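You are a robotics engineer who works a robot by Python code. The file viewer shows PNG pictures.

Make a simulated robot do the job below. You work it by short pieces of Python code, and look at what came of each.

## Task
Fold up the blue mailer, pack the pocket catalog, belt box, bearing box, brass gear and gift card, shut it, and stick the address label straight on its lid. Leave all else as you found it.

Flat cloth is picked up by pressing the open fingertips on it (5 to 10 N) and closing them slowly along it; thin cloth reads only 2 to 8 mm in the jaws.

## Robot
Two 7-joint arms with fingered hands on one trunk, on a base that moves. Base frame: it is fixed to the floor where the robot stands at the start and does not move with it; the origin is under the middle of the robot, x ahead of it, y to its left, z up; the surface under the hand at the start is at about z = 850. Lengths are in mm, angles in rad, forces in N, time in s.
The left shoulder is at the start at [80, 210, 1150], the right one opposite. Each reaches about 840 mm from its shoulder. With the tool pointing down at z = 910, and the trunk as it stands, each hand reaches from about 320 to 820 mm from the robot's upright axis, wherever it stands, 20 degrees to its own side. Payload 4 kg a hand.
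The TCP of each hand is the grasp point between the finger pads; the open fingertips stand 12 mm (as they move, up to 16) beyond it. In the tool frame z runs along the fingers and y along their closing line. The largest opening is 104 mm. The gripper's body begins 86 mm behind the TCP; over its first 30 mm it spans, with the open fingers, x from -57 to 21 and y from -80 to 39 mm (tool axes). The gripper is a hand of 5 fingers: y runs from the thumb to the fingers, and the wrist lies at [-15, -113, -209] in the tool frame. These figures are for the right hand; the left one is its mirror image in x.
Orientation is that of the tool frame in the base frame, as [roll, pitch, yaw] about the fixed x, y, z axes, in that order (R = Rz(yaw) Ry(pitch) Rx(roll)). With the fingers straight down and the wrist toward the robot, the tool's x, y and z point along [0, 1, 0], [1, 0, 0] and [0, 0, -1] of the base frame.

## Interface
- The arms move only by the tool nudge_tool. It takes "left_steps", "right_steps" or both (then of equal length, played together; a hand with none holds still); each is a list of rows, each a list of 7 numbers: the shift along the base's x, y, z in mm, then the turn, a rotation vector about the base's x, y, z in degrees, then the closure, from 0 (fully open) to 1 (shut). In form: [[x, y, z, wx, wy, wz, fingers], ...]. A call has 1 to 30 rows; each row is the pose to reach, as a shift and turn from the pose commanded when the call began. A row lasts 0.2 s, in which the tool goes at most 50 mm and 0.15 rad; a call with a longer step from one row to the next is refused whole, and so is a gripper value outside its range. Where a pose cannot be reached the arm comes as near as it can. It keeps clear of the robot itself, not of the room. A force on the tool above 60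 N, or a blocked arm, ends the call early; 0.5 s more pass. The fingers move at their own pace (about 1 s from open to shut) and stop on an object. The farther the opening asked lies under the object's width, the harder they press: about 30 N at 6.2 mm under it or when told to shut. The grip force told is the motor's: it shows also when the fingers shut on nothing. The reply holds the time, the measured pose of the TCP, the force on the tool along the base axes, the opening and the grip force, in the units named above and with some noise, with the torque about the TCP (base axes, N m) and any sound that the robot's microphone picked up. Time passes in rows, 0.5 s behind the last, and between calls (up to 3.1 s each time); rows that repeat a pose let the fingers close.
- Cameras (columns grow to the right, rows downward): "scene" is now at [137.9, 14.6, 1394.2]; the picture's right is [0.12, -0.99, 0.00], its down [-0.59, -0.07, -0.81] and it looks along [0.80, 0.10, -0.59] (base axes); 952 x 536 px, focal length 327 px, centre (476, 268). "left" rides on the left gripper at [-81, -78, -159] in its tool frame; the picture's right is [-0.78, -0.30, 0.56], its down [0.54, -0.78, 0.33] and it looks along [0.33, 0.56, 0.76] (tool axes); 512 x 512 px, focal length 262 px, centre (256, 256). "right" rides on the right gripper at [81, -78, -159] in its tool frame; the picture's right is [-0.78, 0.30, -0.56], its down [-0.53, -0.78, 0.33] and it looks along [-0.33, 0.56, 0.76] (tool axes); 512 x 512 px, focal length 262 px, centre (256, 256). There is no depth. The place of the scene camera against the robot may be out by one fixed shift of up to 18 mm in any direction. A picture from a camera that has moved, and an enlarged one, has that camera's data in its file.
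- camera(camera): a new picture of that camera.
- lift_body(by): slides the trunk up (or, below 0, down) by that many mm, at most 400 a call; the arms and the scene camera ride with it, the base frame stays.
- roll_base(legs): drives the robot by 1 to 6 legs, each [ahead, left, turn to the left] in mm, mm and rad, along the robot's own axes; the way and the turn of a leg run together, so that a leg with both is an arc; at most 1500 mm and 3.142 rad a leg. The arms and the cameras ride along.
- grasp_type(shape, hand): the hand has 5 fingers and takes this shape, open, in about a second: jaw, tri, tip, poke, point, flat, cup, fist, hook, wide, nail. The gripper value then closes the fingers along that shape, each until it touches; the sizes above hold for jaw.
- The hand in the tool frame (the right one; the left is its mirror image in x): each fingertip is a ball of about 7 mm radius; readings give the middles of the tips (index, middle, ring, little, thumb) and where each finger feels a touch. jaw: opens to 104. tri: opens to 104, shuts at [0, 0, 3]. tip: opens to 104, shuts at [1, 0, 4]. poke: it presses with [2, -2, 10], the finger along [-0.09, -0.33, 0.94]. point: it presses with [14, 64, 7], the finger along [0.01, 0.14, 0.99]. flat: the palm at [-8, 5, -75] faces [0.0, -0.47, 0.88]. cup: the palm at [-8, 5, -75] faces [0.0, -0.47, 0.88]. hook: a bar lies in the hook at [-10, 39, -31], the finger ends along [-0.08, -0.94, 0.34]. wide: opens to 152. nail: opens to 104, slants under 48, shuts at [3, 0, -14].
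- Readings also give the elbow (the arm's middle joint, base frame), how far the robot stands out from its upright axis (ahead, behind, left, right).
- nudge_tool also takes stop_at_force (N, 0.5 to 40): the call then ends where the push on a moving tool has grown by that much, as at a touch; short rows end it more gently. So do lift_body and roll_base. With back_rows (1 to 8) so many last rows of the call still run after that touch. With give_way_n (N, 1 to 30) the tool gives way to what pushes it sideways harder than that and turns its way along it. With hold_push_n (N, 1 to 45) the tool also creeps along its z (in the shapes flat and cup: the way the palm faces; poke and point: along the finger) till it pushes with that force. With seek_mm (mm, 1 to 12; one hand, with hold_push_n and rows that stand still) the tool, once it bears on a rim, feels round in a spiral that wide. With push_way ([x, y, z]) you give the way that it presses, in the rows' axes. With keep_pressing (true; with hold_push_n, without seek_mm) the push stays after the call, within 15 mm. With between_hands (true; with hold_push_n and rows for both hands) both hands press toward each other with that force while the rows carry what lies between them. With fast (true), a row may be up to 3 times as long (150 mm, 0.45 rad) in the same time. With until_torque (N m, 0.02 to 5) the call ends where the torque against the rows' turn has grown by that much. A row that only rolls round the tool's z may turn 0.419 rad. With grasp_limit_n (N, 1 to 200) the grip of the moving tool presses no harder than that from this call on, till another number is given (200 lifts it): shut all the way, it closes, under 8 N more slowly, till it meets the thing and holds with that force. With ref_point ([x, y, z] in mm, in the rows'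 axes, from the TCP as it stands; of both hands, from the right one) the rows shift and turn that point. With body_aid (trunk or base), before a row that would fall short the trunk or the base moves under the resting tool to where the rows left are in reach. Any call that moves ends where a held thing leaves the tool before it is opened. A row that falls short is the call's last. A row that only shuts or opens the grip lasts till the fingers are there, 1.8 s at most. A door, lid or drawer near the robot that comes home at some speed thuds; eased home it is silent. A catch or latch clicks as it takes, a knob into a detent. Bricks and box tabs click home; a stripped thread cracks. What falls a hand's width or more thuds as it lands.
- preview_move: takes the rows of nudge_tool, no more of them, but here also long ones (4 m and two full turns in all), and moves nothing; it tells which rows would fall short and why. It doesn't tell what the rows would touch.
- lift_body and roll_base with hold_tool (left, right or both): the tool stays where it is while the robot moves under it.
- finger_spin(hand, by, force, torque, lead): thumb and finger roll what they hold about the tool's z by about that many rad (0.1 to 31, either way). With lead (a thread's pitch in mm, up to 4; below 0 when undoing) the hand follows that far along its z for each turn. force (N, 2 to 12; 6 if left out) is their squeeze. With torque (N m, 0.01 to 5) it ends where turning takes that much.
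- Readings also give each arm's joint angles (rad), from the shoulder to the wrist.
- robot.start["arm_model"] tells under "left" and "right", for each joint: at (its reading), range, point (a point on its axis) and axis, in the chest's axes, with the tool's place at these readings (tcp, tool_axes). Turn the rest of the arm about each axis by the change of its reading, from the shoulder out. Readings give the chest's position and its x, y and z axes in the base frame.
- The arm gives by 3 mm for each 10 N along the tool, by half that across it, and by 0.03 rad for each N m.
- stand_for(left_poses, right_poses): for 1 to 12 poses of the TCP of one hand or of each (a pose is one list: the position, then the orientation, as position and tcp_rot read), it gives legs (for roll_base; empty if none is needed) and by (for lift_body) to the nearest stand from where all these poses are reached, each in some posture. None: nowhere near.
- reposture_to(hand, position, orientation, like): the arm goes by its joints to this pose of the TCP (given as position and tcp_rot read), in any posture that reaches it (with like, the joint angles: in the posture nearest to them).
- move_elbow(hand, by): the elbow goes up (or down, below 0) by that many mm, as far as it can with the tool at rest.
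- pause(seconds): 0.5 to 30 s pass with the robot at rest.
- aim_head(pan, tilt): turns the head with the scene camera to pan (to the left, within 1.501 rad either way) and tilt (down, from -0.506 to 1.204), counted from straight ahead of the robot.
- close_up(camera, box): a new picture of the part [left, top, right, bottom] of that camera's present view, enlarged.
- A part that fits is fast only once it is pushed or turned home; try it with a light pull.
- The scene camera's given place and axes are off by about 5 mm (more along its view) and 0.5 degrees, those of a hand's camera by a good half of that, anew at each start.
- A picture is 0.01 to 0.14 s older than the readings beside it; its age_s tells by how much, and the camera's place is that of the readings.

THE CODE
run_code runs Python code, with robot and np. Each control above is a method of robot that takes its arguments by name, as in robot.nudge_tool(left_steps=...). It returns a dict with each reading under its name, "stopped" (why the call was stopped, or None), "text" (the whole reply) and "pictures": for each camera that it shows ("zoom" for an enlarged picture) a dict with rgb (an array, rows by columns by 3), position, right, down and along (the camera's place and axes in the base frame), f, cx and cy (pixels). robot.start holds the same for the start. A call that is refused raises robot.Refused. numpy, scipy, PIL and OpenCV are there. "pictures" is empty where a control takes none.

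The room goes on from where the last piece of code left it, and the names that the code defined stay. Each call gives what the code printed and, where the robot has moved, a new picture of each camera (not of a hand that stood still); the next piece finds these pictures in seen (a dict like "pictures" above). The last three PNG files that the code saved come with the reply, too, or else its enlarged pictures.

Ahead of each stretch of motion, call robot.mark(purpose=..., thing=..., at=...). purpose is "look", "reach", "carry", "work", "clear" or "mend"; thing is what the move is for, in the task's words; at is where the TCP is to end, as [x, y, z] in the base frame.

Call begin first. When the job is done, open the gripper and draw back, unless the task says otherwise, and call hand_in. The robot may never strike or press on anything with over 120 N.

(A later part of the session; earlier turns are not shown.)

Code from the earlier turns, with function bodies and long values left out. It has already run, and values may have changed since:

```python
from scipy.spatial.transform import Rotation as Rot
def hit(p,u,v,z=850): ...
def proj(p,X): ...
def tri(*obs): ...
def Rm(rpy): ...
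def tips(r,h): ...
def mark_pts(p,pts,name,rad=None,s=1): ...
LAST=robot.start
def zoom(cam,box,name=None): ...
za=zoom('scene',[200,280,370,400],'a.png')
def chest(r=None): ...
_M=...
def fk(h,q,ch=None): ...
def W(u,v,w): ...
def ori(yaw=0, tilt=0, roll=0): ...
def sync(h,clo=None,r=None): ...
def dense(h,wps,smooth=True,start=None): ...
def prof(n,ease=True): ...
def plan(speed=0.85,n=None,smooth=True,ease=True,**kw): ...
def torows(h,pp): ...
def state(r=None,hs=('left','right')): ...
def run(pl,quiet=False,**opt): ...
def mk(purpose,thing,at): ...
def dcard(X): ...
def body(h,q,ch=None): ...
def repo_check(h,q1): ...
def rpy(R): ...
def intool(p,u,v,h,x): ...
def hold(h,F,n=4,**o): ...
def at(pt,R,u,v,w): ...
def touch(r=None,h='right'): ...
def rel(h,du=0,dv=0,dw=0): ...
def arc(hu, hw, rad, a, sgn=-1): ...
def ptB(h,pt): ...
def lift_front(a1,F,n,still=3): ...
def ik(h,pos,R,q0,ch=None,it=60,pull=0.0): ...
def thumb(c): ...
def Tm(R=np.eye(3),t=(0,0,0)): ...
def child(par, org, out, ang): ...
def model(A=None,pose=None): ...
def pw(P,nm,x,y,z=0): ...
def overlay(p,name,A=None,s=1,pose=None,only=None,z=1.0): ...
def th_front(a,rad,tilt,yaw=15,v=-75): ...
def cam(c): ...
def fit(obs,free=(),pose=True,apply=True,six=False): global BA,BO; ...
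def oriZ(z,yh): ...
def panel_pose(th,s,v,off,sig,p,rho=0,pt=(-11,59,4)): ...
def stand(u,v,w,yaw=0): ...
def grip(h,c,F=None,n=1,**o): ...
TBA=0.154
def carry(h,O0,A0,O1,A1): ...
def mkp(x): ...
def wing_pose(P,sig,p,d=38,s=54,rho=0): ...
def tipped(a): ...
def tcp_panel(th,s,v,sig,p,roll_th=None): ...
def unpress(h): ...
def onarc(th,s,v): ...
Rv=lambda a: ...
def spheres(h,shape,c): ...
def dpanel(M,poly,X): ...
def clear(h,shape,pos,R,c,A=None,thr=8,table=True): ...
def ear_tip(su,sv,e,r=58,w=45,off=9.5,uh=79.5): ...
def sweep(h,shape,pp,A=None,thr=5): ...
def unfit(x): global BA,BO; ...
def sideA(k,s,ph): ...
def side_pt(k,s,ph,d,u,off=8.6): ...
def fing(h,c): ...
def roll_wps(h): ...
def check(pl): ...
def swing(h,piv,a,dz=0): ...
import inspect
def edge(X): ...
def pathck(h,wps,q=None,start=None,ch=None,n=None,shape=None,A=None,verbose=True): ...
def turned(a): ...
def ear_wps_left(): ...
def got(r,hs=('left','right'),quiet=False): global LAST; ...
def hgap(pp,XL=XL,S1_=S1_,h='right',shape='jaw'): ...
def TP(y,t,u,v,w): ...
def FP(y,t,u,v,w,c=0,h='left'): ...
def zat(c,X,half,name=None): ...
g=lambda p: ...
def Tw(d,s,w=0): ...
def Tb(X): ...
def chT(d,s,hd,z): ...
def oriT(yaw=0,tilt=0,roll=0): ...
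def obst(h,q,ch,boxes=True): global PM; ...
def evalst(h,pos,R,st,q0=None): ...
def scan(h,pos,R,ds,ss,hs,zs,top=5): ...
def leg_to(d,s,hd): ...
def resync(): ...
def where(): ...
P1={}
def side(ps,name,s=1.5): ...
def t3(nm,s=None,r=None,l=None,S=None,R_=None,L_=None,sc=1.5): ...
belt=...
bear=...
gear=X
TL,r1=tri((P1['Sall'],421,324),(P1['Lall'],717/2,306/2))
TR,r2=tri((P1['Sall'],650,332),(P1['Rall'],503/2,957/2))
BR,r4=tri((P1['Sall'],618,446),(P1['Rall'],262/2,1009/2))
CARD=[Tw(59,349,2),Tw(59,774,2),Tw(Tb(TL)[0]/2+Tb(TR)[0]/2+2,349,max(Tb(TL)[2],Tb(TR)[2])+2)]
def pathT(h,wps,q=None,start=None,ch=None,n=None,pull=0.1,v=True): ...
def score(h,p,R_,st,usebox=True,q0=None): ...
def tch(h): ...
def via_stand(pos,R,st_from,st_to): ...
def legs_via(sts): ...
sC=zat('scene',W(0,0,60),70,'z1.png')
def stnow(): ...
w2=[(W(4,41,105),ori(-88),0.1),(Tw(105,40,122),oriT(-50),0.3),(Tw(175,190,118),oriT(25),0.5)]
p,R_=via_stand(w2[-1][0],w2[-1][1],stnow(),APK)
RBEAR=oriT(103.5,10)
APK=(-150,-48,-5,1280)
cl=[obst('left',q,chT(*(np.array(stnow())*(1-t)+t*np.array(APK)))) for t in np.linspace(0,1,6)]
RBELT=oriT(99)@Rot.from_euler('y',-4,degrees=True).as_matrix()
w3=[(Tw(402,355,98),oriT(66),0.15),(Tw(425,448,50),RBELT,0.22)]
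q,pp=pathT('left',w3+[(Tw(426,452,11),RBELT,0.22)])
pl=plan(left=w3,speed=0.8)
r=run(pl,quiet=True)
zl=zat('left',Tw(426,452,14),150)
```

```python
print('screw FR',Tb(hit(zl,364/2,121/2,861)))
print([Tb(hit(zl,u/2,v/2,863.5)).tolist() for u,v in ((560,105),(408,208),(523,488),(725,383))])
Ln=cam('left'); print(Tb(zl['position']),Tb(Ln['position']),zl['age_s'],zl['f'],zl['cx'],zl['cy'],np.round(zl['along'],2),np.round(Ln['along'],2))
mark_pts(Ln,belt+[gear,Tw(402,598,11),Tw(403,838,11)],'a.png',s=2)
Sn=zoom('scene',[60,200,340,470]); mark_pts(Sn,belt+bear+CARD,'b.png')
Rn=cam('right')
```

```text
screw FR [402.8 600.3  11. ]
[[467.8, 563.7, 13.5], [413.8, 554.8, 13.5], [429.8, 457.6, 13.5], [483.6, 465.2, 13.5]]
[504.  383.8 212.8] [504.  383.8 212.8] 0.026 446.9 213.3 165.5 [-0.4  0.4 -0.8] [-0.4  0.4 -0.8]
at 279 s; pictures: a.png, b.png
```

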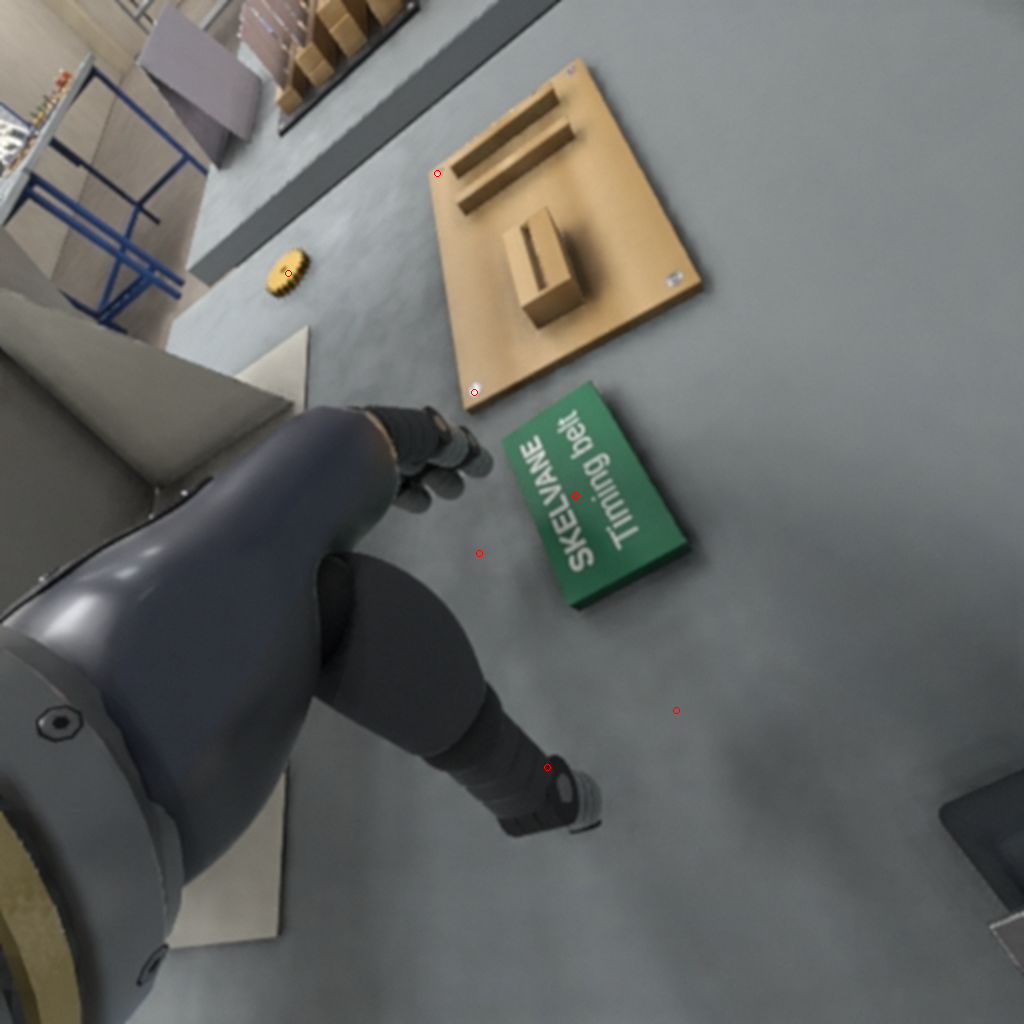

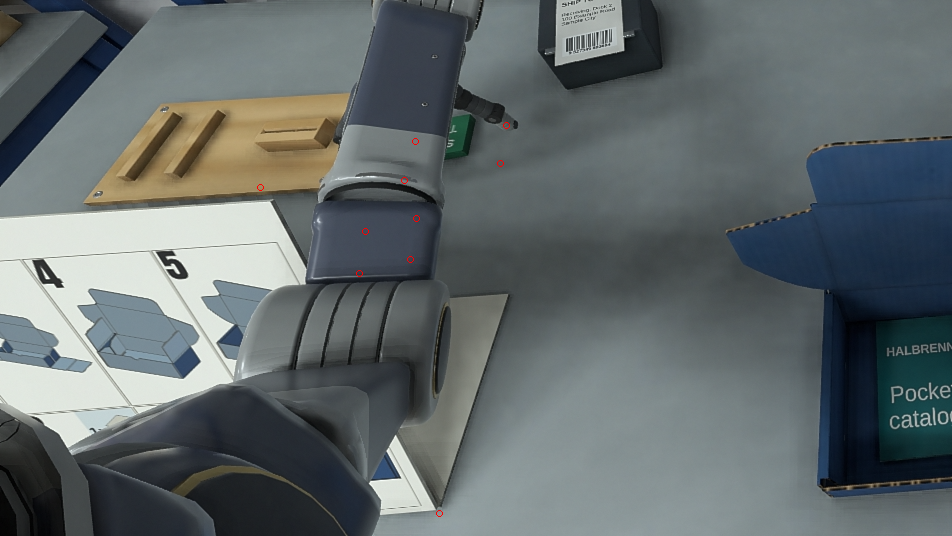

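```python
pf=dict(sC); pf.update(f=327.0,cx=476.0,cy=268.0)
print('t269 belt',[Tb(hit(pf,u,v,863)).tolist() for u,v in ((225,213),(265,208),(262,222),(221,227))],'bear',[Tb(hit(pf,u,v,865)).tolist() for u,v in ((204,247),(227,243),(224,259),(200,263))],'board',Tb(hit(pf,207,195,860)),'card',Tb(hit(pf,168,203,1120)))
print([Tb(b).tolist() for b in belt])
# left camera at t=276
R276=oriT(24);p276=Tw(359.4,238.8,117)
Rt=Rm(LAST['left_tcp_rot']);pt=np.array(LAST['left_position'])
p2={k:(R276@Rt.T@Ln[k]) for k in ('right','down','along')}; p2['position']=p276+R276@Rt.T@(Ln['position']-pt); p2.update(f=262.0,cx=256.0,cy=256.0)
print('t276 belt corner',Tb(hit(p2,206,258,863)),'bear',Tb(hit(p2,172,377,852)), 'label',Tb(hit(p2,265,176,925)))
print(r['text'])
```

```text
t269 belt [[446.9, 499.2, 13.0], [460.9, 400.8, 13.0], [408.9, 392.3, 13.0], [396.2, 490.0, 13.0]] bear [[329.2, 503.0, 15.0], [339.3, 452.8, 15.0], [289.3, 441.1, 15.0], [280.1, 491.9, 15.0]] board [524.  578.3  10. ] card [200.2 342.  270. ]
[[445.1, 505.0, 13.8], [460.6, 407.4, 14.6], [407.0, 398.8, 14.8], [391.4, 496.1, 14.4]]
t276 belt corner [463.8 410.5  13. ] bear [294.6 460.4   2. ] label [516.2 267.3  75. ]
t: 278.6
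left_position: [973.6, 129.7, 897.4]
left_tcp_rot: [-3.138, 0.073, -2.827]
left_wrist_force: [0.2, 0.1, -0.8]
left_ft_torque: [0.0, -0.02, -0.01]
left_finger_gap: 120.0
left_grip_force: 0.1
left_shape: wide
left_fingertips: [[-5.9, 65.5, -2.9], [11.5, 66.2, -1.2], [27.1, 66.5, -3.3], [42.6, 63.9, -24.3], [-0.1, -66.1, -2.3]]
left_joint angles: [0.733, 0.862, -0.642, 0.881, -0.169, -1.55, 1.578]
left_elbow: [691.9, -72.7, 1073.3]
right_position: [948.7, -684.7, 1058.4]
right_tcp_rot: [-3.138, 0.006, 1.867]
right_wrist_force: [-0.7, 0.6, 0.0]
right_ft_torque: [0.01, -0.01, 0.0]
right_finger_gap: 0.0
right_grip_force: 14.1
right_shape: jaw
right_fingertips: [[6.3, 7.1, 3.3], [-11.3, 5.3, 4.1], [-26.8, 2.8, -0.4], [-42.0, 2.6, -12.6], [1.2, -4.6, 3.1]]
right_touch: [[7.1, 2.6, 4.3], [-9.4, 0.5, 4.0], [-25.7, -2.2, -0.9], -, [0.3, 0.1, 2.7]]
right_joint angles: [1.29, 0.997, -1.236, 2.061, 0.953, -1.478, 0.284]
right_elbow: [643.4, -894.7, 1113.7]
left joints allow a turn about the tool's z of: [2.618, -0.698]
trunk travel left (down, up): [-656.0, 184.0]
robot x, y, heading: [480.8, -452.9, 0.071]
stands out: [573.0, 270.0, 624.0, 530.0]
chest position: [485.5, -452.2, 1281.3]
chest axes: [[0.9975, 0.0709, -0.0025], [-0.0709, 0.9975, -0.0001], [0.0024, 0.0003, 1.0]]
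head pan, tilt: [0.002, 0.949]
at 279 s; pictures: none, as the robot has not moved
```

```python
belt2=[hit(zl,u/2,v/2,863.5) for u,v in ((560,105),(725,383),(523,488),(408,208))]
cb=np.mean(belt2,0); print(Tb(cb))
def family(h,pos,R_,ch,q0,rng3=np.linspace(-1.2,1.4,14)):
    # solutions with joint 3 fixed
    out=[]; m=_M[h]; lo,hi=m['rng'].T
    i0=np.argmin(np.abs(rng3-q0[2]))
    for seq in (rng3[i0:],rng3[:i0][::-1]):
        q=q0.copy()
        for q3 in seq:
            q[2]=q3
            for k in range(40):
                p,Rc,P,A=fk(h,q,ch); e=np.r_[(pos-p)/300,Rot.from_matrix(R_@Rc.T).as_rotvec()]
                if np.linalg.norm(e)<1e-4: break
                J=np.vstack([np.cross(A,p-P).T/300,A.T]); J[:,2]=0
                dq=J.T@np.linalg.solve(J@J.T+1e-3*np.eye(6),e); dq*=min(1,0.3/np.abs(dq).max()); q=np.clip(q+dq,lo,hi)
            if np.linalg.norm(e)<5e-3: out.append((q.copy(),np.minimum(q-lo,hi-q).min(),P)+obst(h,q,ch))
    return sorted(out,key=lambda o:o[0][2])
qn=np.array(LAST['left_joint angles'])
print('now'); 
for o in family('left',np.array(LAST['left_position']),Rm(LAST['left_tcp_rot']),chest(),qn)[::2]: print(np.round(o[0],2).tolist(),round(o[1],2),Tb(o[2][3]),np.round(o[3:]))
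tgB=Tw(*Tb(cb)[:2],9)
RBELT=oriT(99.3)@Rot.from_euler('y',-7,degrees=True).as_matrix()
for st in (stnow(),(-152,-51,-4.8,1220),(-125,-75,-10,1250),(-125,-60,-20,1250),(-125,-100,-10,1220),(-125,-100,-20,1220)):
    f=family('left',tgB,RBELT,chT(*st),qn)
    print(np.round(st),[(round(o[0][2],1),round(o[0][3],2),round(o[3]),round(o[5])) for o in f[::2]])
```

```text
[448.8 510.3  13.5]
now
[0.88, 1.04, -1.2, 0.85, 0.3, -1.52, 1.79] 0.49 [112.3 345.2 273.7] [-43.  99. 200.]
[0.77, 0.91, -0.8, 0.85, -0.04, -1.54, 1.64] 0.47 [113.1 307.3 236.8] [-20.  99. 173.]
[0.63, 0.83, -0.4, 0.85, -0.34, -1.51, 1.51] 0.49 [121.7 265.8 216.3] [  6.  99. 138.]
[0.46, 0.81, 0.0, 0.85, -0.61, -1.46, 1.39] 0.55 [135.3 224.7 209.9] [32. 99. 98.]
[0.29, 0.83, 0.4, 0.85, -0.88, -1.37, 1.3] 0.64 [153.2 185.2 216.2] [57. 99. 56.]
[0.14, 0.91, 0.8, 0.85, -1.17, -1.25, 1.22] 0.75 [175.1 148.9 236.6] [79. 99. 21.]
[0.04, 1.04, 1.2, 0.85, -1.5, -1.1, 1.18] 0.81 [200.3 120.4 273.5] [94. 99. 22.]
[-152.  -51.   -5. 1281.] [(np.float64(-1.2), np.float64(0.4), -36, 205), (np.float64(-0.8), np.float64(0.41), -29, 184), (np.float64(-0.4), np.float64(0.41), -12, 156), (np.float64(0.0), np.float64(0.41), 2, 127), (np.float64(0.4), np.float64(0.41), 15, 103), (np.float64(0.8), np.float64(0.41), 27, 89), (np.float64(1.2), np.float64(0.41), 36, 90)]
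[-152.  -51.   -5. 1220.] [(np.float64(-1.2), np.float64(0.62), -50, 204), (np.float64(-0.8), np.float64(0.62), -44, 184), (np.float64(-0.4), np.float64(0.62), -15, 155), (np.float64(0.0), np.float64(0.62), 15, 120), (np.float64(0.4), np.float64(0.62), 35, 84), (np.float64(0.8), np.float64(0.62), 49, 55), (np.float64(1.2), np.float64(0.62), 59, 46)]
[-125  -75  -10 1250] [(np.float64(-1.2), np.float64(0.72), -46, 181), (np.float64(-0.8), np.float64(0.72), -25, 156), (np.float64(-0.4), np.float64(0.72), 7, 125), (np.float64(0.0), np.float64(0.72), 34, 92), (np.float64(0.4), np.float64(0.72), 54, 57), (np.float64(0.8), np.float64(0.72), 72, 33), (np.float64(1.2), np.float64(0.72), 84, 37)]
[-125  -60  -20 1250] [(np.float64(-1.2), np.float64(0.87), -49, 168), (np.float64(-0.8), np.float64(0.87), -18, 139), (np.float64(-0.4), np.float64(0.87), 18, 109), (np.float64(0.0), np.float64(0.87), 48, 75), (np.float64(0.4), np.float64(0.87), 70, 43), (np.float64(0.8), np.float64(0.87), 90, 23), (np.float64(1.2), np.float64(0.87), 105, 32)]
[-125 -100  -10 1220] [(np.float64(-1.2), np.float64(0.69), -38, 159), (np.float64(-0.8), np.float64(0.69), -13, 135), (np.float64(-0.4), np.float64(0.69), 18, 108), (np.float64(0.0), np.float64(0.69), 45, 76), (np.float64(0.4), np.float64(0.69), 65, 46), (np.float64(0.8), np.float64(0.69), 81, 26), (np.float64(1.2), np.float64(0.69), 91, 30)]
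[-125 -100  -20 1220] [(np.float64(-1.2), np.float64(0.78), -29, 137), (np.float64(-0.8), np.float64(0.78), 1, 111), (np.float64(-0.4), np.float64(0.78), 35, 84), (np.float64(0.0), np.float64(0.78), 61, 52), (np.float64(0.4), np.float64(0.78), 83, 21), (np.float64(0.8), np.float64(0.78), 101, 4), (np.float64(1.2), np.float64(0.78), 112, 20)]
at 279 s; pictures: none, as the robot has not moved
```

```python
tgU=Tw(*Tb(cb)[:2],102)
f=family('left',tgU,RBELT,chest(),qn,np.linspace(-0.6,1.0,9))
for o in f: print(np.round(o[0],2).tolist(),round(o[1],2),Tb(o[2][3]),np.round(o[3:]),np.round(obst('left',o[0],chT(*stnow()[:3],1221))))
q1=[o for o in f if abs(o[0][2]-0.8)<0.01][0][0]
for t in np.linspace(0,1,9):
    q=qn+(q1-qn)*t; p,R_,P,A=fk('left',q); print(Tb(p),np.round(obst('left',q,chest())))
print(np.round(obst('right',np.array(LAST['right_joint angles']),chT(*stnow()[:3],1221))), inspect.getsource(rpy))
```

```text
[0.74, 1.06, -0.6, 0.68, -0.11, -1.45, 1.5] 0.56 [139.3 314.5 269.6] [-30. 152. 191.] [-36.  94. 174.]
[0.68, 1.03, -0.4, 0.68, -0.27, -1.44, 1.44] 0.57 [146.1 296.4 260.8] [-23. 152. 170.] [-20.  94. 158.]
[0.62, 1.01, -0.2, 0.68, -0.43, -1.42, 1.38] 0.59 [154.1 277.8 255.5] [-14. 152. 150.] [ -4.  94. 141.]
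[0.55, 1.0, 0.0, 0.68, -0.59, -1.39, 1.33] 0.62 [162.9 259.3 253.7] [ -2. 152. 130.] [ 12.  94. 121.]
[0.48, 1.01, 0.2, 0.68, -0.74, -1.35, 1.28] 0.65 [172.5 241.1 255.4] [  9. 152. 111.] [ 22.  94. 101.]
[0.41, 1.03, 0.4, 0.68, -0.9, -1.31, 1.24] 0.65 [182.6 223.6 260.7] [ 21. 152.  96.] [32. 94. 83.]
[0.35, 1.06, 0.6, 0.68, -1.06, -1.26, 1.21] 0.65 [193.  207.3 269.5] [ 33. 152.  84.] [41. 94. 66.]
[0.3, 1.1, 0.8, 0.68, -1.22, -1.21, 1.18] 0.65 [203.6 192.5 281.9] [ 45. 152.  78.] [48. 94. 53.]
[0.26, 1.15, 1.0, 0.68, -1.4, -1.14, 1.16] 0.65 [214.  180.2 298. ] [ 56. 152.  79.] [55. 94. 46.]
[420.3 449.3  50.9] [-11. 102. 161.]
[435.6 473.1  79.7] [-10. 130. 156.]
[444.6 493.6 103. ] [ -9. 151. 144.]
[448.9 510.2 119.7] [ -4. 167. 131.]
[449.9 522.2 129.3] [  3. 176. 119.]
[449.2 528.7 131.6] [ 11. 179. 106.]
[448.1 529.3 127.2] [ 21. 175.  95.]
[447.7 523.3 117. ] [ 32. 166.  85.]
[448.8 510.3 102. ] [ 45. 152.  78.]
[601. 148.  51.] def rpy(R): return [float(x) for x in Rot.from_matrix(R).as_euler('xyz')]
at 279 s; pictures: none, as the robot has not moved
```

```python
for tg,q3 in ((Tw(428,445,70),0.8),(Tw(435,460,80),0.8),(Tw(440,475,90),1.0)):
    f=family('left',tg,RBELT,chest(),qn,np.linspace(-0.6,1.0,9)); q1=[o for o in f if abs(o[0][2]-q3)<0.01][0][0]
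    print([(Tb(fk('left',qn+(q1-qn)*t)[0]).round().tolist(),round(obst('left',qn+(q1-qn)*t,chest())[0])) for t in (0.1,0.2,0.35,0.5,0.75,1)],np.round(obst('left',q1,chest())))
z_=zat('scene',TR,25); mark_pts(z_,[TR,CARD[2]],'a.png')
Sn=cam('scene'); print(proj(Sn,TR),proj(Sn,TL),proj(Sn,BR))
zr_=zoom('right',[0,100,200,300],'b.png')
```

```text
[([438.0, 451.0, 71.0], -2), ([451.0, 453.0, 87.0], 7), ([463.0, 457.0, 106.0], 20), ([466.0, 460.0, 115.0], 34), ([455.0, 459.0, 106.0], 59), ([428.0, 445.0, 70.0], 82)] [ 82. 120.  14.]
[([437.0, 455.0, 72.0], -4), ([449.0, 461.0, 90.0], 3), ([460.0, 469.0, 110.0], 14), ([464.0, 475.0, 120.0], 26), ([456.0, 476.0, 114.0], 49), ([435.0, 460.0, 80.0], 75)] [ 75. 130.  26.]
[([439.0, 463.0, 79.0], -6), ([452.0, 475.0, 103.0], -1), ([463.0, 491.0, 130.0], 9), ([465.0, 502.0, 144.0], 22), ([456.0, 503.0, 134.0], 47), ([440.0, 475.0, 90.0], 77)] [ 77. 140.  40.]
[122.8 298.1] [-229.5  323.8] [217.4 455.8]
at 279 s; pictures: a.png, b.png
```

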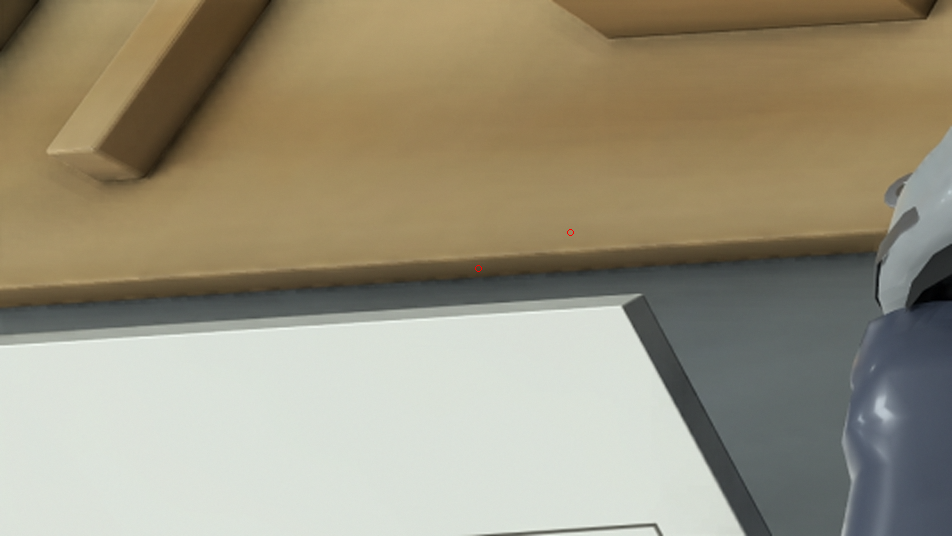

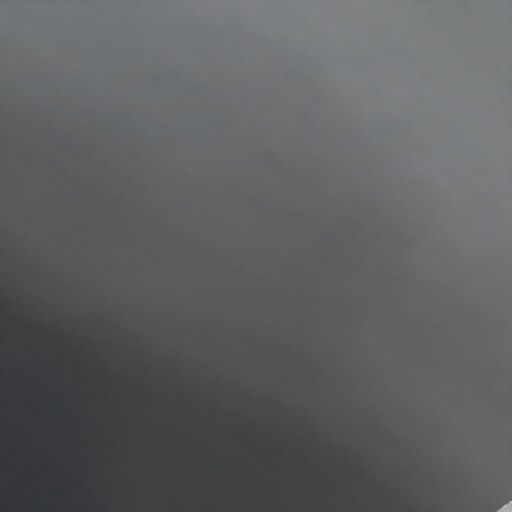

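```python
TR2,res=tri((z_,625,306),(P1['Sall'],650,332),(P1['Rall'],503/2,957/2),(za,600,260)); print(Tb(TR2),res)
CARD=[Tw(59,349,2),Tw(59,774,2),Tw(211,349,max(Tb(TR2)[2],263)+2)]
tg=Tw(445,490,98)
f=family('left',tg,RBELT,chest(),qn,np.linspace(-0.6,1.0,17)); q1=[o for o in f if abs(o[0][2]-0.9)<0.01][0][0]
prof_=[obst('left',qn+(q1-qn)*t,chest()) for t in np.linspace(0,1,8)]; print(np.round(prof_))
if min(p[0] for p in prof_)>=prof_[0][0]-1 and min(p[2] for p in prof_)>30:
    mk('mend','belt box',tg)
    r=got(robot.reposture_to(hand='left',position=[float(x) for x in tg],orientation=rpy(RBELT),like=[float(x) for x in q1]),quiet=True); sync('left'); where()
    print(np.round(obst('left',np.array(LAST['left_joint angles']),chest())),np.round(obst('left',np.array(LAST['left_joint angles']),chT(*stnow()[:3],1226))))
```

```text
[209.9 352.8 264.3] [1.5 3.8 2.7 0.4]
[[-11. 102. 161.]
 [ -8. 136. 152.]
 [ -1. 162. 134.]
 [ 10. 178. 116.]
 [ 22. 185.  98.]
 [ 35. 182.  81.]
 [ 49. 169.  67.]
 [ 65. 148.  56.]]
robot [-152.4  -51.1] -4.8 chest z 1282.3 [-656.0, 184.0] head [0.002, 0.949]
  left [445.2 490.3  99. ] yaw 99 roll -7 tilt 0 elb [201.6 167.5 275.5] F [-0.  -0.1 -0.1] gap 119.2 grip 0.1 [0.2, 1.06, 0.89, 0.8, -1.26, -1.2, 1.15]
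  right [ 274.4 -352.   208.3] yaw 8 roll -0 tilt -0 elb [ -60.9 -516.1  261.8] F [ 0.6 -0.6 -0.7] gap 0.0 grip 14.1 [1.29, 0.99, -1.24, 2.06, 0.95, -1.48, 0.28]
[ 68. 151.  51.] [66. 96. 26.]
at 282 s; pictures: scene, left
```

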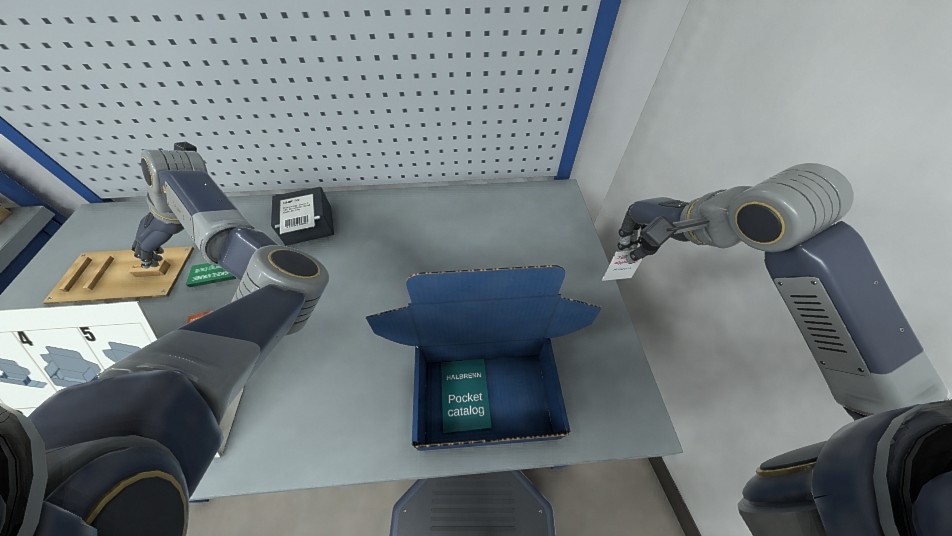

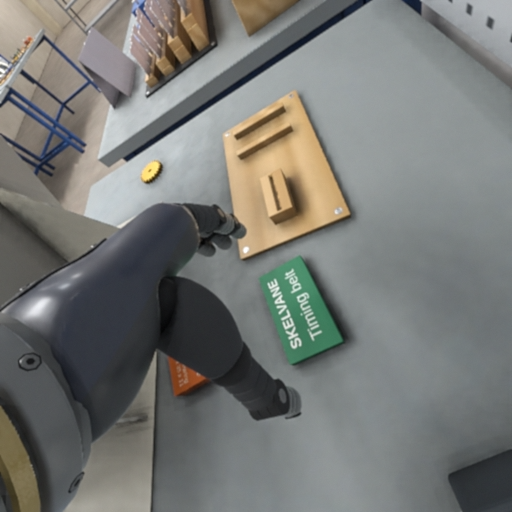

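```python
mk('reach','belt box',Tw(449,510,9))
r=got(robot.lift_body(by=-48),quiet=True); resync()
r=run(plan(left=[(Tw(449.5,509,36),RBELT,0.25)],n=3),quiet=True); where(); print(np.round(obst('left',np.array(LAST['left_joint angles']),chest())),LAST['left_fingertips'])
zl=zat('left',Tw(449,510,14),150); mark_pts(zl,belt2,'a.png',s=2); print(Tb(tips(LAST,'left')))
```

```text
robot [-152.4  -51.1] -4.8 chest z 1233.9 [-608.0, 232.0] head [0.002, 0.949]
  left [449.9 511.   33.3] yaw 99 roll -7 tilt 0 elb [205.7 187.3 228.9] F [-0.5 -0.8  0.9] gap 115.4 grip 0.0 [0.28, 1.08, 0.88, 0.67, -1.29, -1.15, 1.2]
  right [ 274.2 -351.4  159.9] yaw 8 roll -0 tilt -0 elb [ -59.7 -509.9  216.6] F [-0.2  0.6 -0.1] gap 0.0 grip 13.9 [1.29, 1.0, -1.24, 2.06, 0.95, -1.48, 0.28]
[47. 87. 50.] [[-5.2, 62.4, -0.2], [10.5, 63.4, 1.7], [26.8, 65.0, -2.5], [43.3, 62.3, -22.7], [-0.6, -62.8, -1.2]]
[[444.8 573.4  34.2]
 [429.5 571.9  30.4]
 [412.8 570.8  32.6]
 [394.6 565.   50.6]
 [460.5 449.1  34.5]]
at 284 s; pictures: scene, right, left, a.png
```

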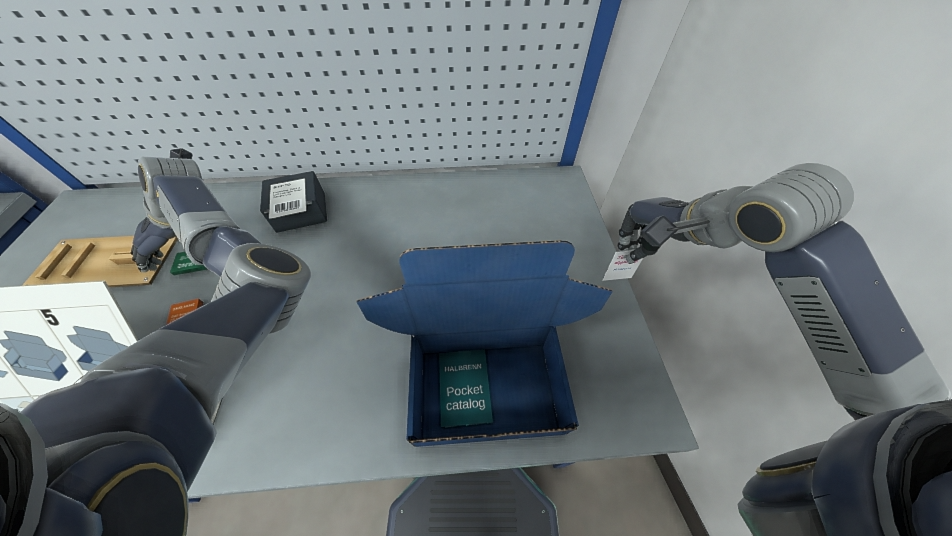

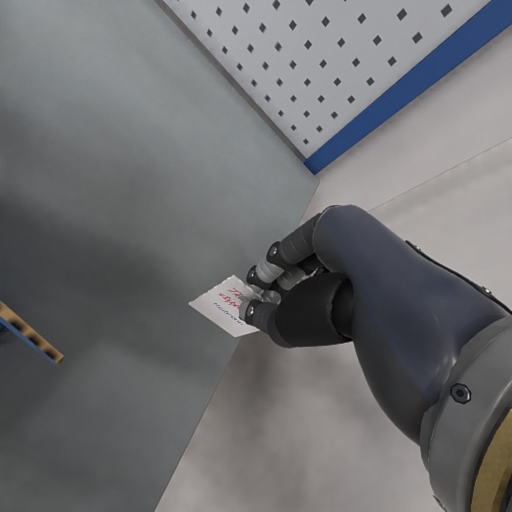

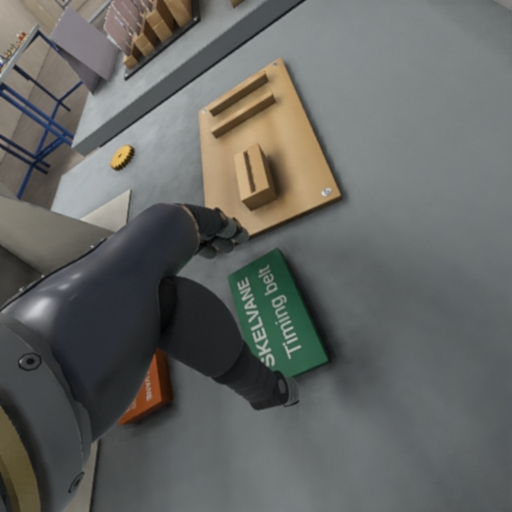

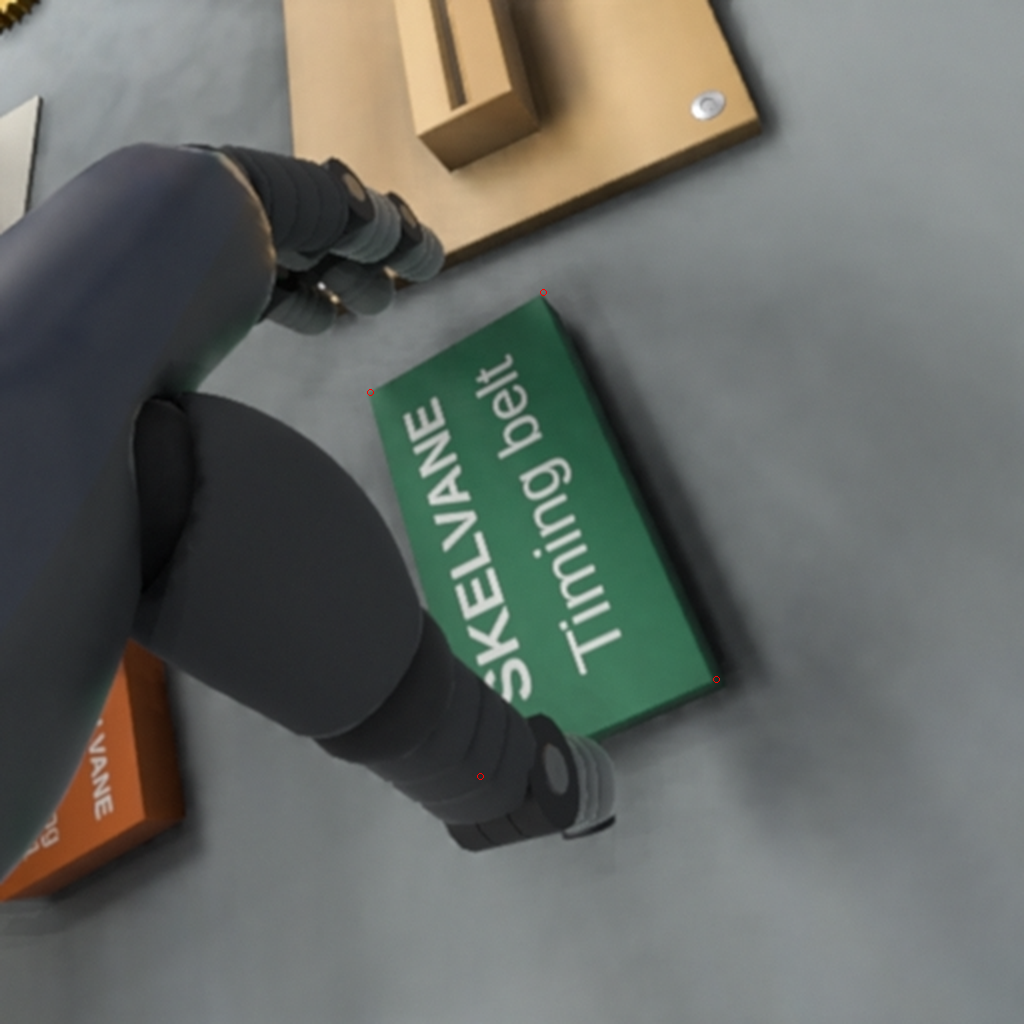

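```python
sync('left',0.25)
tg=Tw(451.5,510.5,11.8)
r=run(plan(left=[(tg,RBELT,0.27)],n=3),quiet=True); print(Tb(tips(LAST,'left'))[:,2],LAST['left_wrist_force'])
mk('work','belt box',tg)
r=grip('left',0.55,14,quiet=True); where(); print(tch('left'),Tb(tips(LAST,'left')))
if LAST['left_finger_gap']>90:
    mk('carry','belt box',W(5,-52,14))
    r=run(plan(left=[(Tw(445,497,45),RBELT,0.55)],n=3),quiet=True); where(); print(tch('left'),np.round(obst('left',np.array(LAST['left_joint angles']),chest())))
```

```text
[12.   9.  10.6 29.9 13.1] [-0.5, -0.2, 0.0]
  .. {'left_mean force': [-0.07, 0.06, 1.82], 'right_mean force': [-0.15, 0.14, -0.06]}
robot [-152.4  -51.1] -4.8 chest z 1233.9 [-608.0, 232.0] head [0.002, 0.949]
  left [452.5 509.1  13.9] yaw 99 roll -7 tilt -0 elb [201.9 195.6 228.2] F [0.3 0.9 2.4] gap 91.8 grip 14.4 [0.31, 1.07, 0.87, 0.6, -1.29, -1.12, 1.25]
  right [ 274.1 -351.5  159.9] yaw 8 roll -0 tilt -0 elb [ -59.7 -509.9  216.6] F [-0.3  0.3  0.8] gap 0.0 grip 13.8 [1.29, 1.0, -1.24, 2.06, 0.95, -1.48, 0.28]
[[451.2, 556.2, 12.8], [434.1, 554.3, 8.7], [417.5, 551.1, 10.6], None, [460.3, 457.8, 12.0]] [[451.2 561.5  11.8]
 [434.4 558.8   8.2]
 [416.8 557.3  10.9]
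 [401.5 548.5  22.4]
 [462.5 453.4  12.8]]
robot [-152.4  -51.1] -4.8 chest z 1233.9 [-608.0, 232.0] head [0.002, 0.949]
  left [444.6 495.4  45.4] yaw 99 roll -7 tilt -0 elb [201.8 173.5 225.5] F [ 0.6 -0.2 -0.4] gap 91.6 grip 14.0 [0.23, 1.06, 0.88, 0.77, -1.25, -1.2, 1.15]
  right [ 274.3 -351.5  159.9] yaw 8 roll -0 tilt -0 elb [ -59.7 -509.9  216.6] F [-0.1  1.  -0.5] gap 0.0 grip 14.0 [1.29, 1.0, -1.24, 2.06, 0.95, -1.48, 0.28]
[[442.9, 542.8, 44.2], [427.6, 540.5, 40.4], [408.9, 537.5, 42.1], None, [452.9, 444.1, 43.1]] [57. 98. 35.]
at 287 s; pictures: scene, left
```

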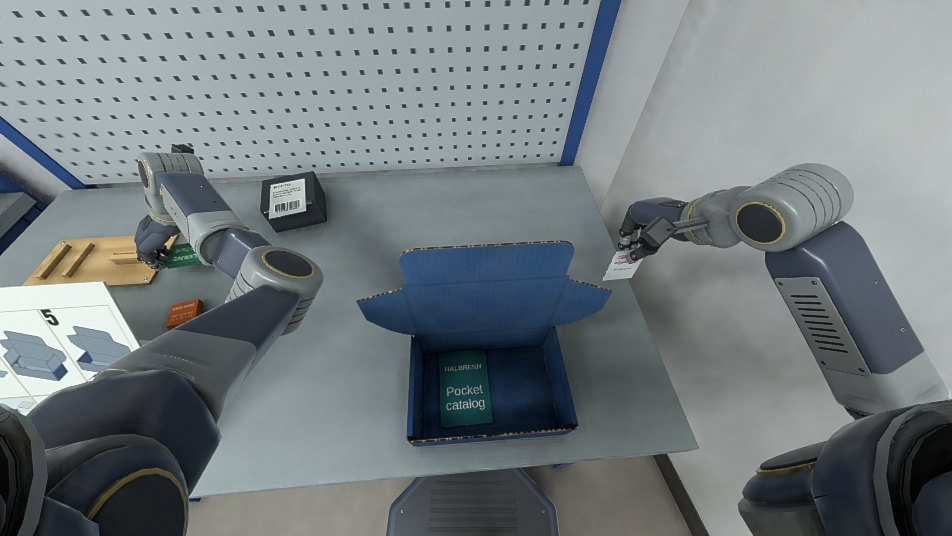

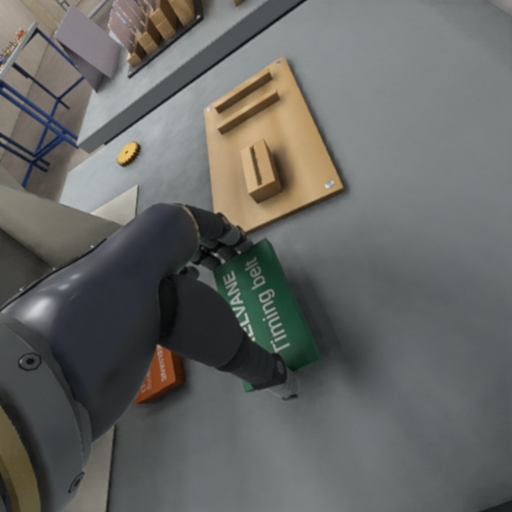

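```python
def follow(h,pp,q,ch,pull=0.0,it=12,Wt=None):
    lo,hi=_M[h]['rng'].T; q=np.array(q,float); Q=[]
    for p,R_,c in pp:
        for k in range(it):
            p0,Rc,P,A=fk(h,q,ch); e=np.r_[(p-p0)/300,Rot.from_matrix(R_@Rc.T).as_rotvec()]
            J=np.vstack([np.cross(A,p0-P).T/300,A.T]); w=np.ones(7) if Wt is None else Wt
            Ji=(w[:,None]*J.T)@np.linalg.inv((J*w)@J.T+1e-4*np.eye(6)); dq=Ji@e
            if pull and k<2: x=(q-(lo+hi)/2)/((hi-lo)/2); dq+=(np.eye(7)-Ji@J)@(-pull*x**3)
            q=np.clip(q+dq*min(1,0.3/max(np.abs(dq).max(),1e-9)),lo,hi)
        Q.append(q.copy())
    return Q
def ppof(h,start,wps,n): return dense(h,wps,start=start)[0](prof(n,True))
R4=oriT(99)@Rot.from_euler('y',-4,degrees=True).as_matrix()
cases=[('left',ppof('left',(Tw(359,239,117),oriT(24),0),[(Tw(402,355,98),oriT(66),0),(Tw(425,448,50),R4,0)],13),[1.05,0.48,-0.98,1.87,0.11,-1.56,0.52],chT(-152.4,-51.1,-4.8,1281),[0.73,0.86,-0.64,0.88,-0.17,-1.55,1.58]),
('left',ppof('left',(W(6.7,39.7,14),ori(-90),0),w2,20),[0.71,0.62,-1.2,1.41,1.15,-1.33,-1.1],chT(-326.1,-106.2,-3.5,1280),[1.04,0.49,-0.97,1.87,0.12,-1.57,0.52]),
('right',ppof('right',(Tw(468,649,132),oriT(0,-7),0),[(Tw(445,600,260),oriT(0,-7),1.0),(Tw(370,415,380),oriT(-4,-3),1.0),(Tw(255,185,400),oriT(-8,0),1.0)],16),[0.06,0.96,-1.31,0.7,0.56,-0.89,0.9],chT(-166.5,664.3,2.3,1458),[1.69,1.04,-1.07,1.78,1.08,-1.46,-0.01]),
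('left',ppof('left',(Tw(467,786,325),oriT(-90),0),[(Tw(252,798,335),oriT(-85),0)],8),[0.17,1.32,-0.91,0.43,1.51,-1.52,-1.46],chT(-166.5,664.3,2.3,1455),[0.81,0.82,-1.06,1.74,1.34,-1.65,-0.83])]
for pull in (0,0.03,0.1,0.3):
    print(pull,[np.round(follow(h,pp,q0,ch,pull)[-1]-np.array(q1_),2)[[0,2,4]].tolist() for h,pp,q0,ch,q1_ in cases])
```

```text
0 [[-0.01, -0.01, 0.0], [0.03, -0.04, -0.02], [0.0, -0.01, 0.01], [0.01, -0.02, 0.0]]
0.03 [[-0.03, 0.04, -0.03], [0.01, -0.02, -0.03], [-0.01, 0.01, -0.01], [0.01, -0.03, 0.01]]
0.1 [[-0.07, 0.15, -0.11], [-0.03, 0.04, -0.05], [-0.03, 0.06, -0.05], [0.03, -0.06, 0.03]]
0.3 [[-0.18, 0.43, -0.3], [-0.14, 0.19, -0.1], [-0.08, 0.14, -0.1], [0.06, -0.14, 0.08]]
at 287 s; pictures: none, as the robot has not moved
```

```python
def torso_gap(h,q,ch):
    bd=body(h,q,ch)[2:]; X=np.array([b[0] for b in bd]);rr=np.array([b[1] for b in bd]); L=(X-ch[0])@ch[1]
    d=np.linalg.norm(np.maximum(np.abs(L-[0,0,-130])-[100,130,230],0),axis=1)-rr; return d.min()
def sim(h,wps,q,start,ch,n=None,v=True,shape='jaw',c=None):
    ev,s=dense(h,wps,start=start); pp=ev(prof(n or int(s/0.8)+3,True)); Q=follow(h,pp,q,ch); lo,hi=_M[h]['rng'].T
    o=np.array([obst(h,q_,ch)+(np.minimum(q_-lo,hi-q_).min(),torso_gap(h,q_,ch)) for q_ in Q])
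    err=max(np.linalg.norm(fk(h,q_,ch)[0]-p[0]) for q_,p in zip(Q,pp))
    hc=min((dcard(p+spheres(h,shape,cc if c is None else c)[1][:,:3]@R_.T)-10).min() for p,R_,cc in pp)
    if v: print(h,'card %.0f table %.0f box %.0f margin %.2f torso %.0f'%tuple(o.min(0)),'at',o.argmin(0).tolist(),'/',len(pp),'hand-card %.0f err %.1f'%(hc,err),np.round(Q[-1],2).tolist(),'elb',Tb(fk(h,Q[-1],ch)[2][3]))
    return Q[-1],pp
def simdrive(h,q,s0,s1,c=0.0,v=True):
    o=[]
    for t in np.linspace(0,1,9):
        ch=chT(*(np.array(s0)*(1-t)+t*np.array(s1))); p,R_,P,A=fk(h,q,ch)
        o.append(obst(h,q,ch)+((dcard(p+spheres(h,'jaw',c)[1][:,:3]@R_.T)-10).min(),))
    o=np.array(o)
    if v: print(h,'drive: card %.0f table %.0f box %.0f hand-card %.0f'%tuple(o.min(0)),'end',Tb(p))
    return p,R_
qn=np.array(LAST['left_joint angles']); qr=np.array(LAST['right_joint angles'])
def LEAN(y,l=-7): return oriT(y)@Rot.from_euler('y',l,degrees=True).as_matrix()
for S1_ in ((-320,-190,-5,1300),(-320,-230,-5,1300),(-330,-170,-15,1300)):
    print(S1_)
    S0_=stnow(); Sl=S1_[:3]+(S0_[3],)
    simdrive('left',qn,S0_,Sl); simdrive('right',qr,S0_,Sl); p,R_=simdrive('left',qn,Sl,S1_)
    w_=[(Tw(240,240,118),LEAN(70),0.05),(Tw(140,120,122),LEAN(42),0.05),(W(-8,-30,112),LEAN(30),0.05),(W(0,-52,85),LEAN(30),0.05),(W(2,-52,16),LEAN(30),0.05)]
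    q,pp=sim('left',w_,qn,(p,R_,0.05),chT(*S1_)); sweep('left','jaw',pp,thr=3)
```

```text
(-320, -190, -5, 1300)
left drive: card 48 table 100 box 15 hand-card 76 end [279.  353.7  49.3]
right drive: card 603 table 161 box 55 hand-card 625 end [ 103.6 -493.5  162.5]
left drive: card 21 table 100 box 47 hand-card 43 end [279.  353.7 115.4]
left card 23 table 66 box 24 margin 0.38 torso -46 at [0, 19, 19, 14, 16] / 20 hand-card 39 err 0.0 [-1.41, 0.08, 0.86, 1.69, -0.61, -1.38, 1.2] elb [-232.8   -2.1  150.4]
left 19 [(2, 'mtip', 'base'), (2, 'ttip', 'base')]
(-320, -230, -5, 1300)
left drive: card 58 table 100 box 7 hand-card 80 end [279.  313.7  49.3]
right drive: card 603 table 161 box 55 hand-card 625 end [ 103.6 -533.5  162.5]
left drive: card 40 table 100 box 23 hand-card 49 end [279.  313.7 115.4]
left card 41 table 66 box 24 margin 0.40 torso -33 at [0, 19, 19, 15, 10] / 20 hand-card 50 err 0.0 [-1.42, -0.04, 0.9, 1.76, -0.51, -1.37, 1.18] elb [-235.9   -6.1  151.2]
left 19 [(2, 'mtip', 'base'), (2, 'ttip', 'base')]
(-330, -170, -15, 1300)
left drive: card 58 table 100 box -3 hand-card 158 end [354.3 261.4  49.3]
right drive: card 603 table 161 box 55 hand-card 625 end [  34.4 -542.4  162.5]
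left drive: card 120 table 100 box -3 hand-card 128 end [354.3 261.4 115.4]
left card 72 table 66 box 24 margin 0.32 torso -25 at [2, 17, 17, 12, 14] / 18 hand-card 55 err 0.0 [-1.37, -0.01, 0.88, 1.75, -0.58, -1.44, 1.3] elb [-209.8   25.8  150.6]
left 17 [(2, 'mtip', 'base'), (2, 'ttip', 'base')]
at 287 s; pictures: none, as the robot has not moved
```

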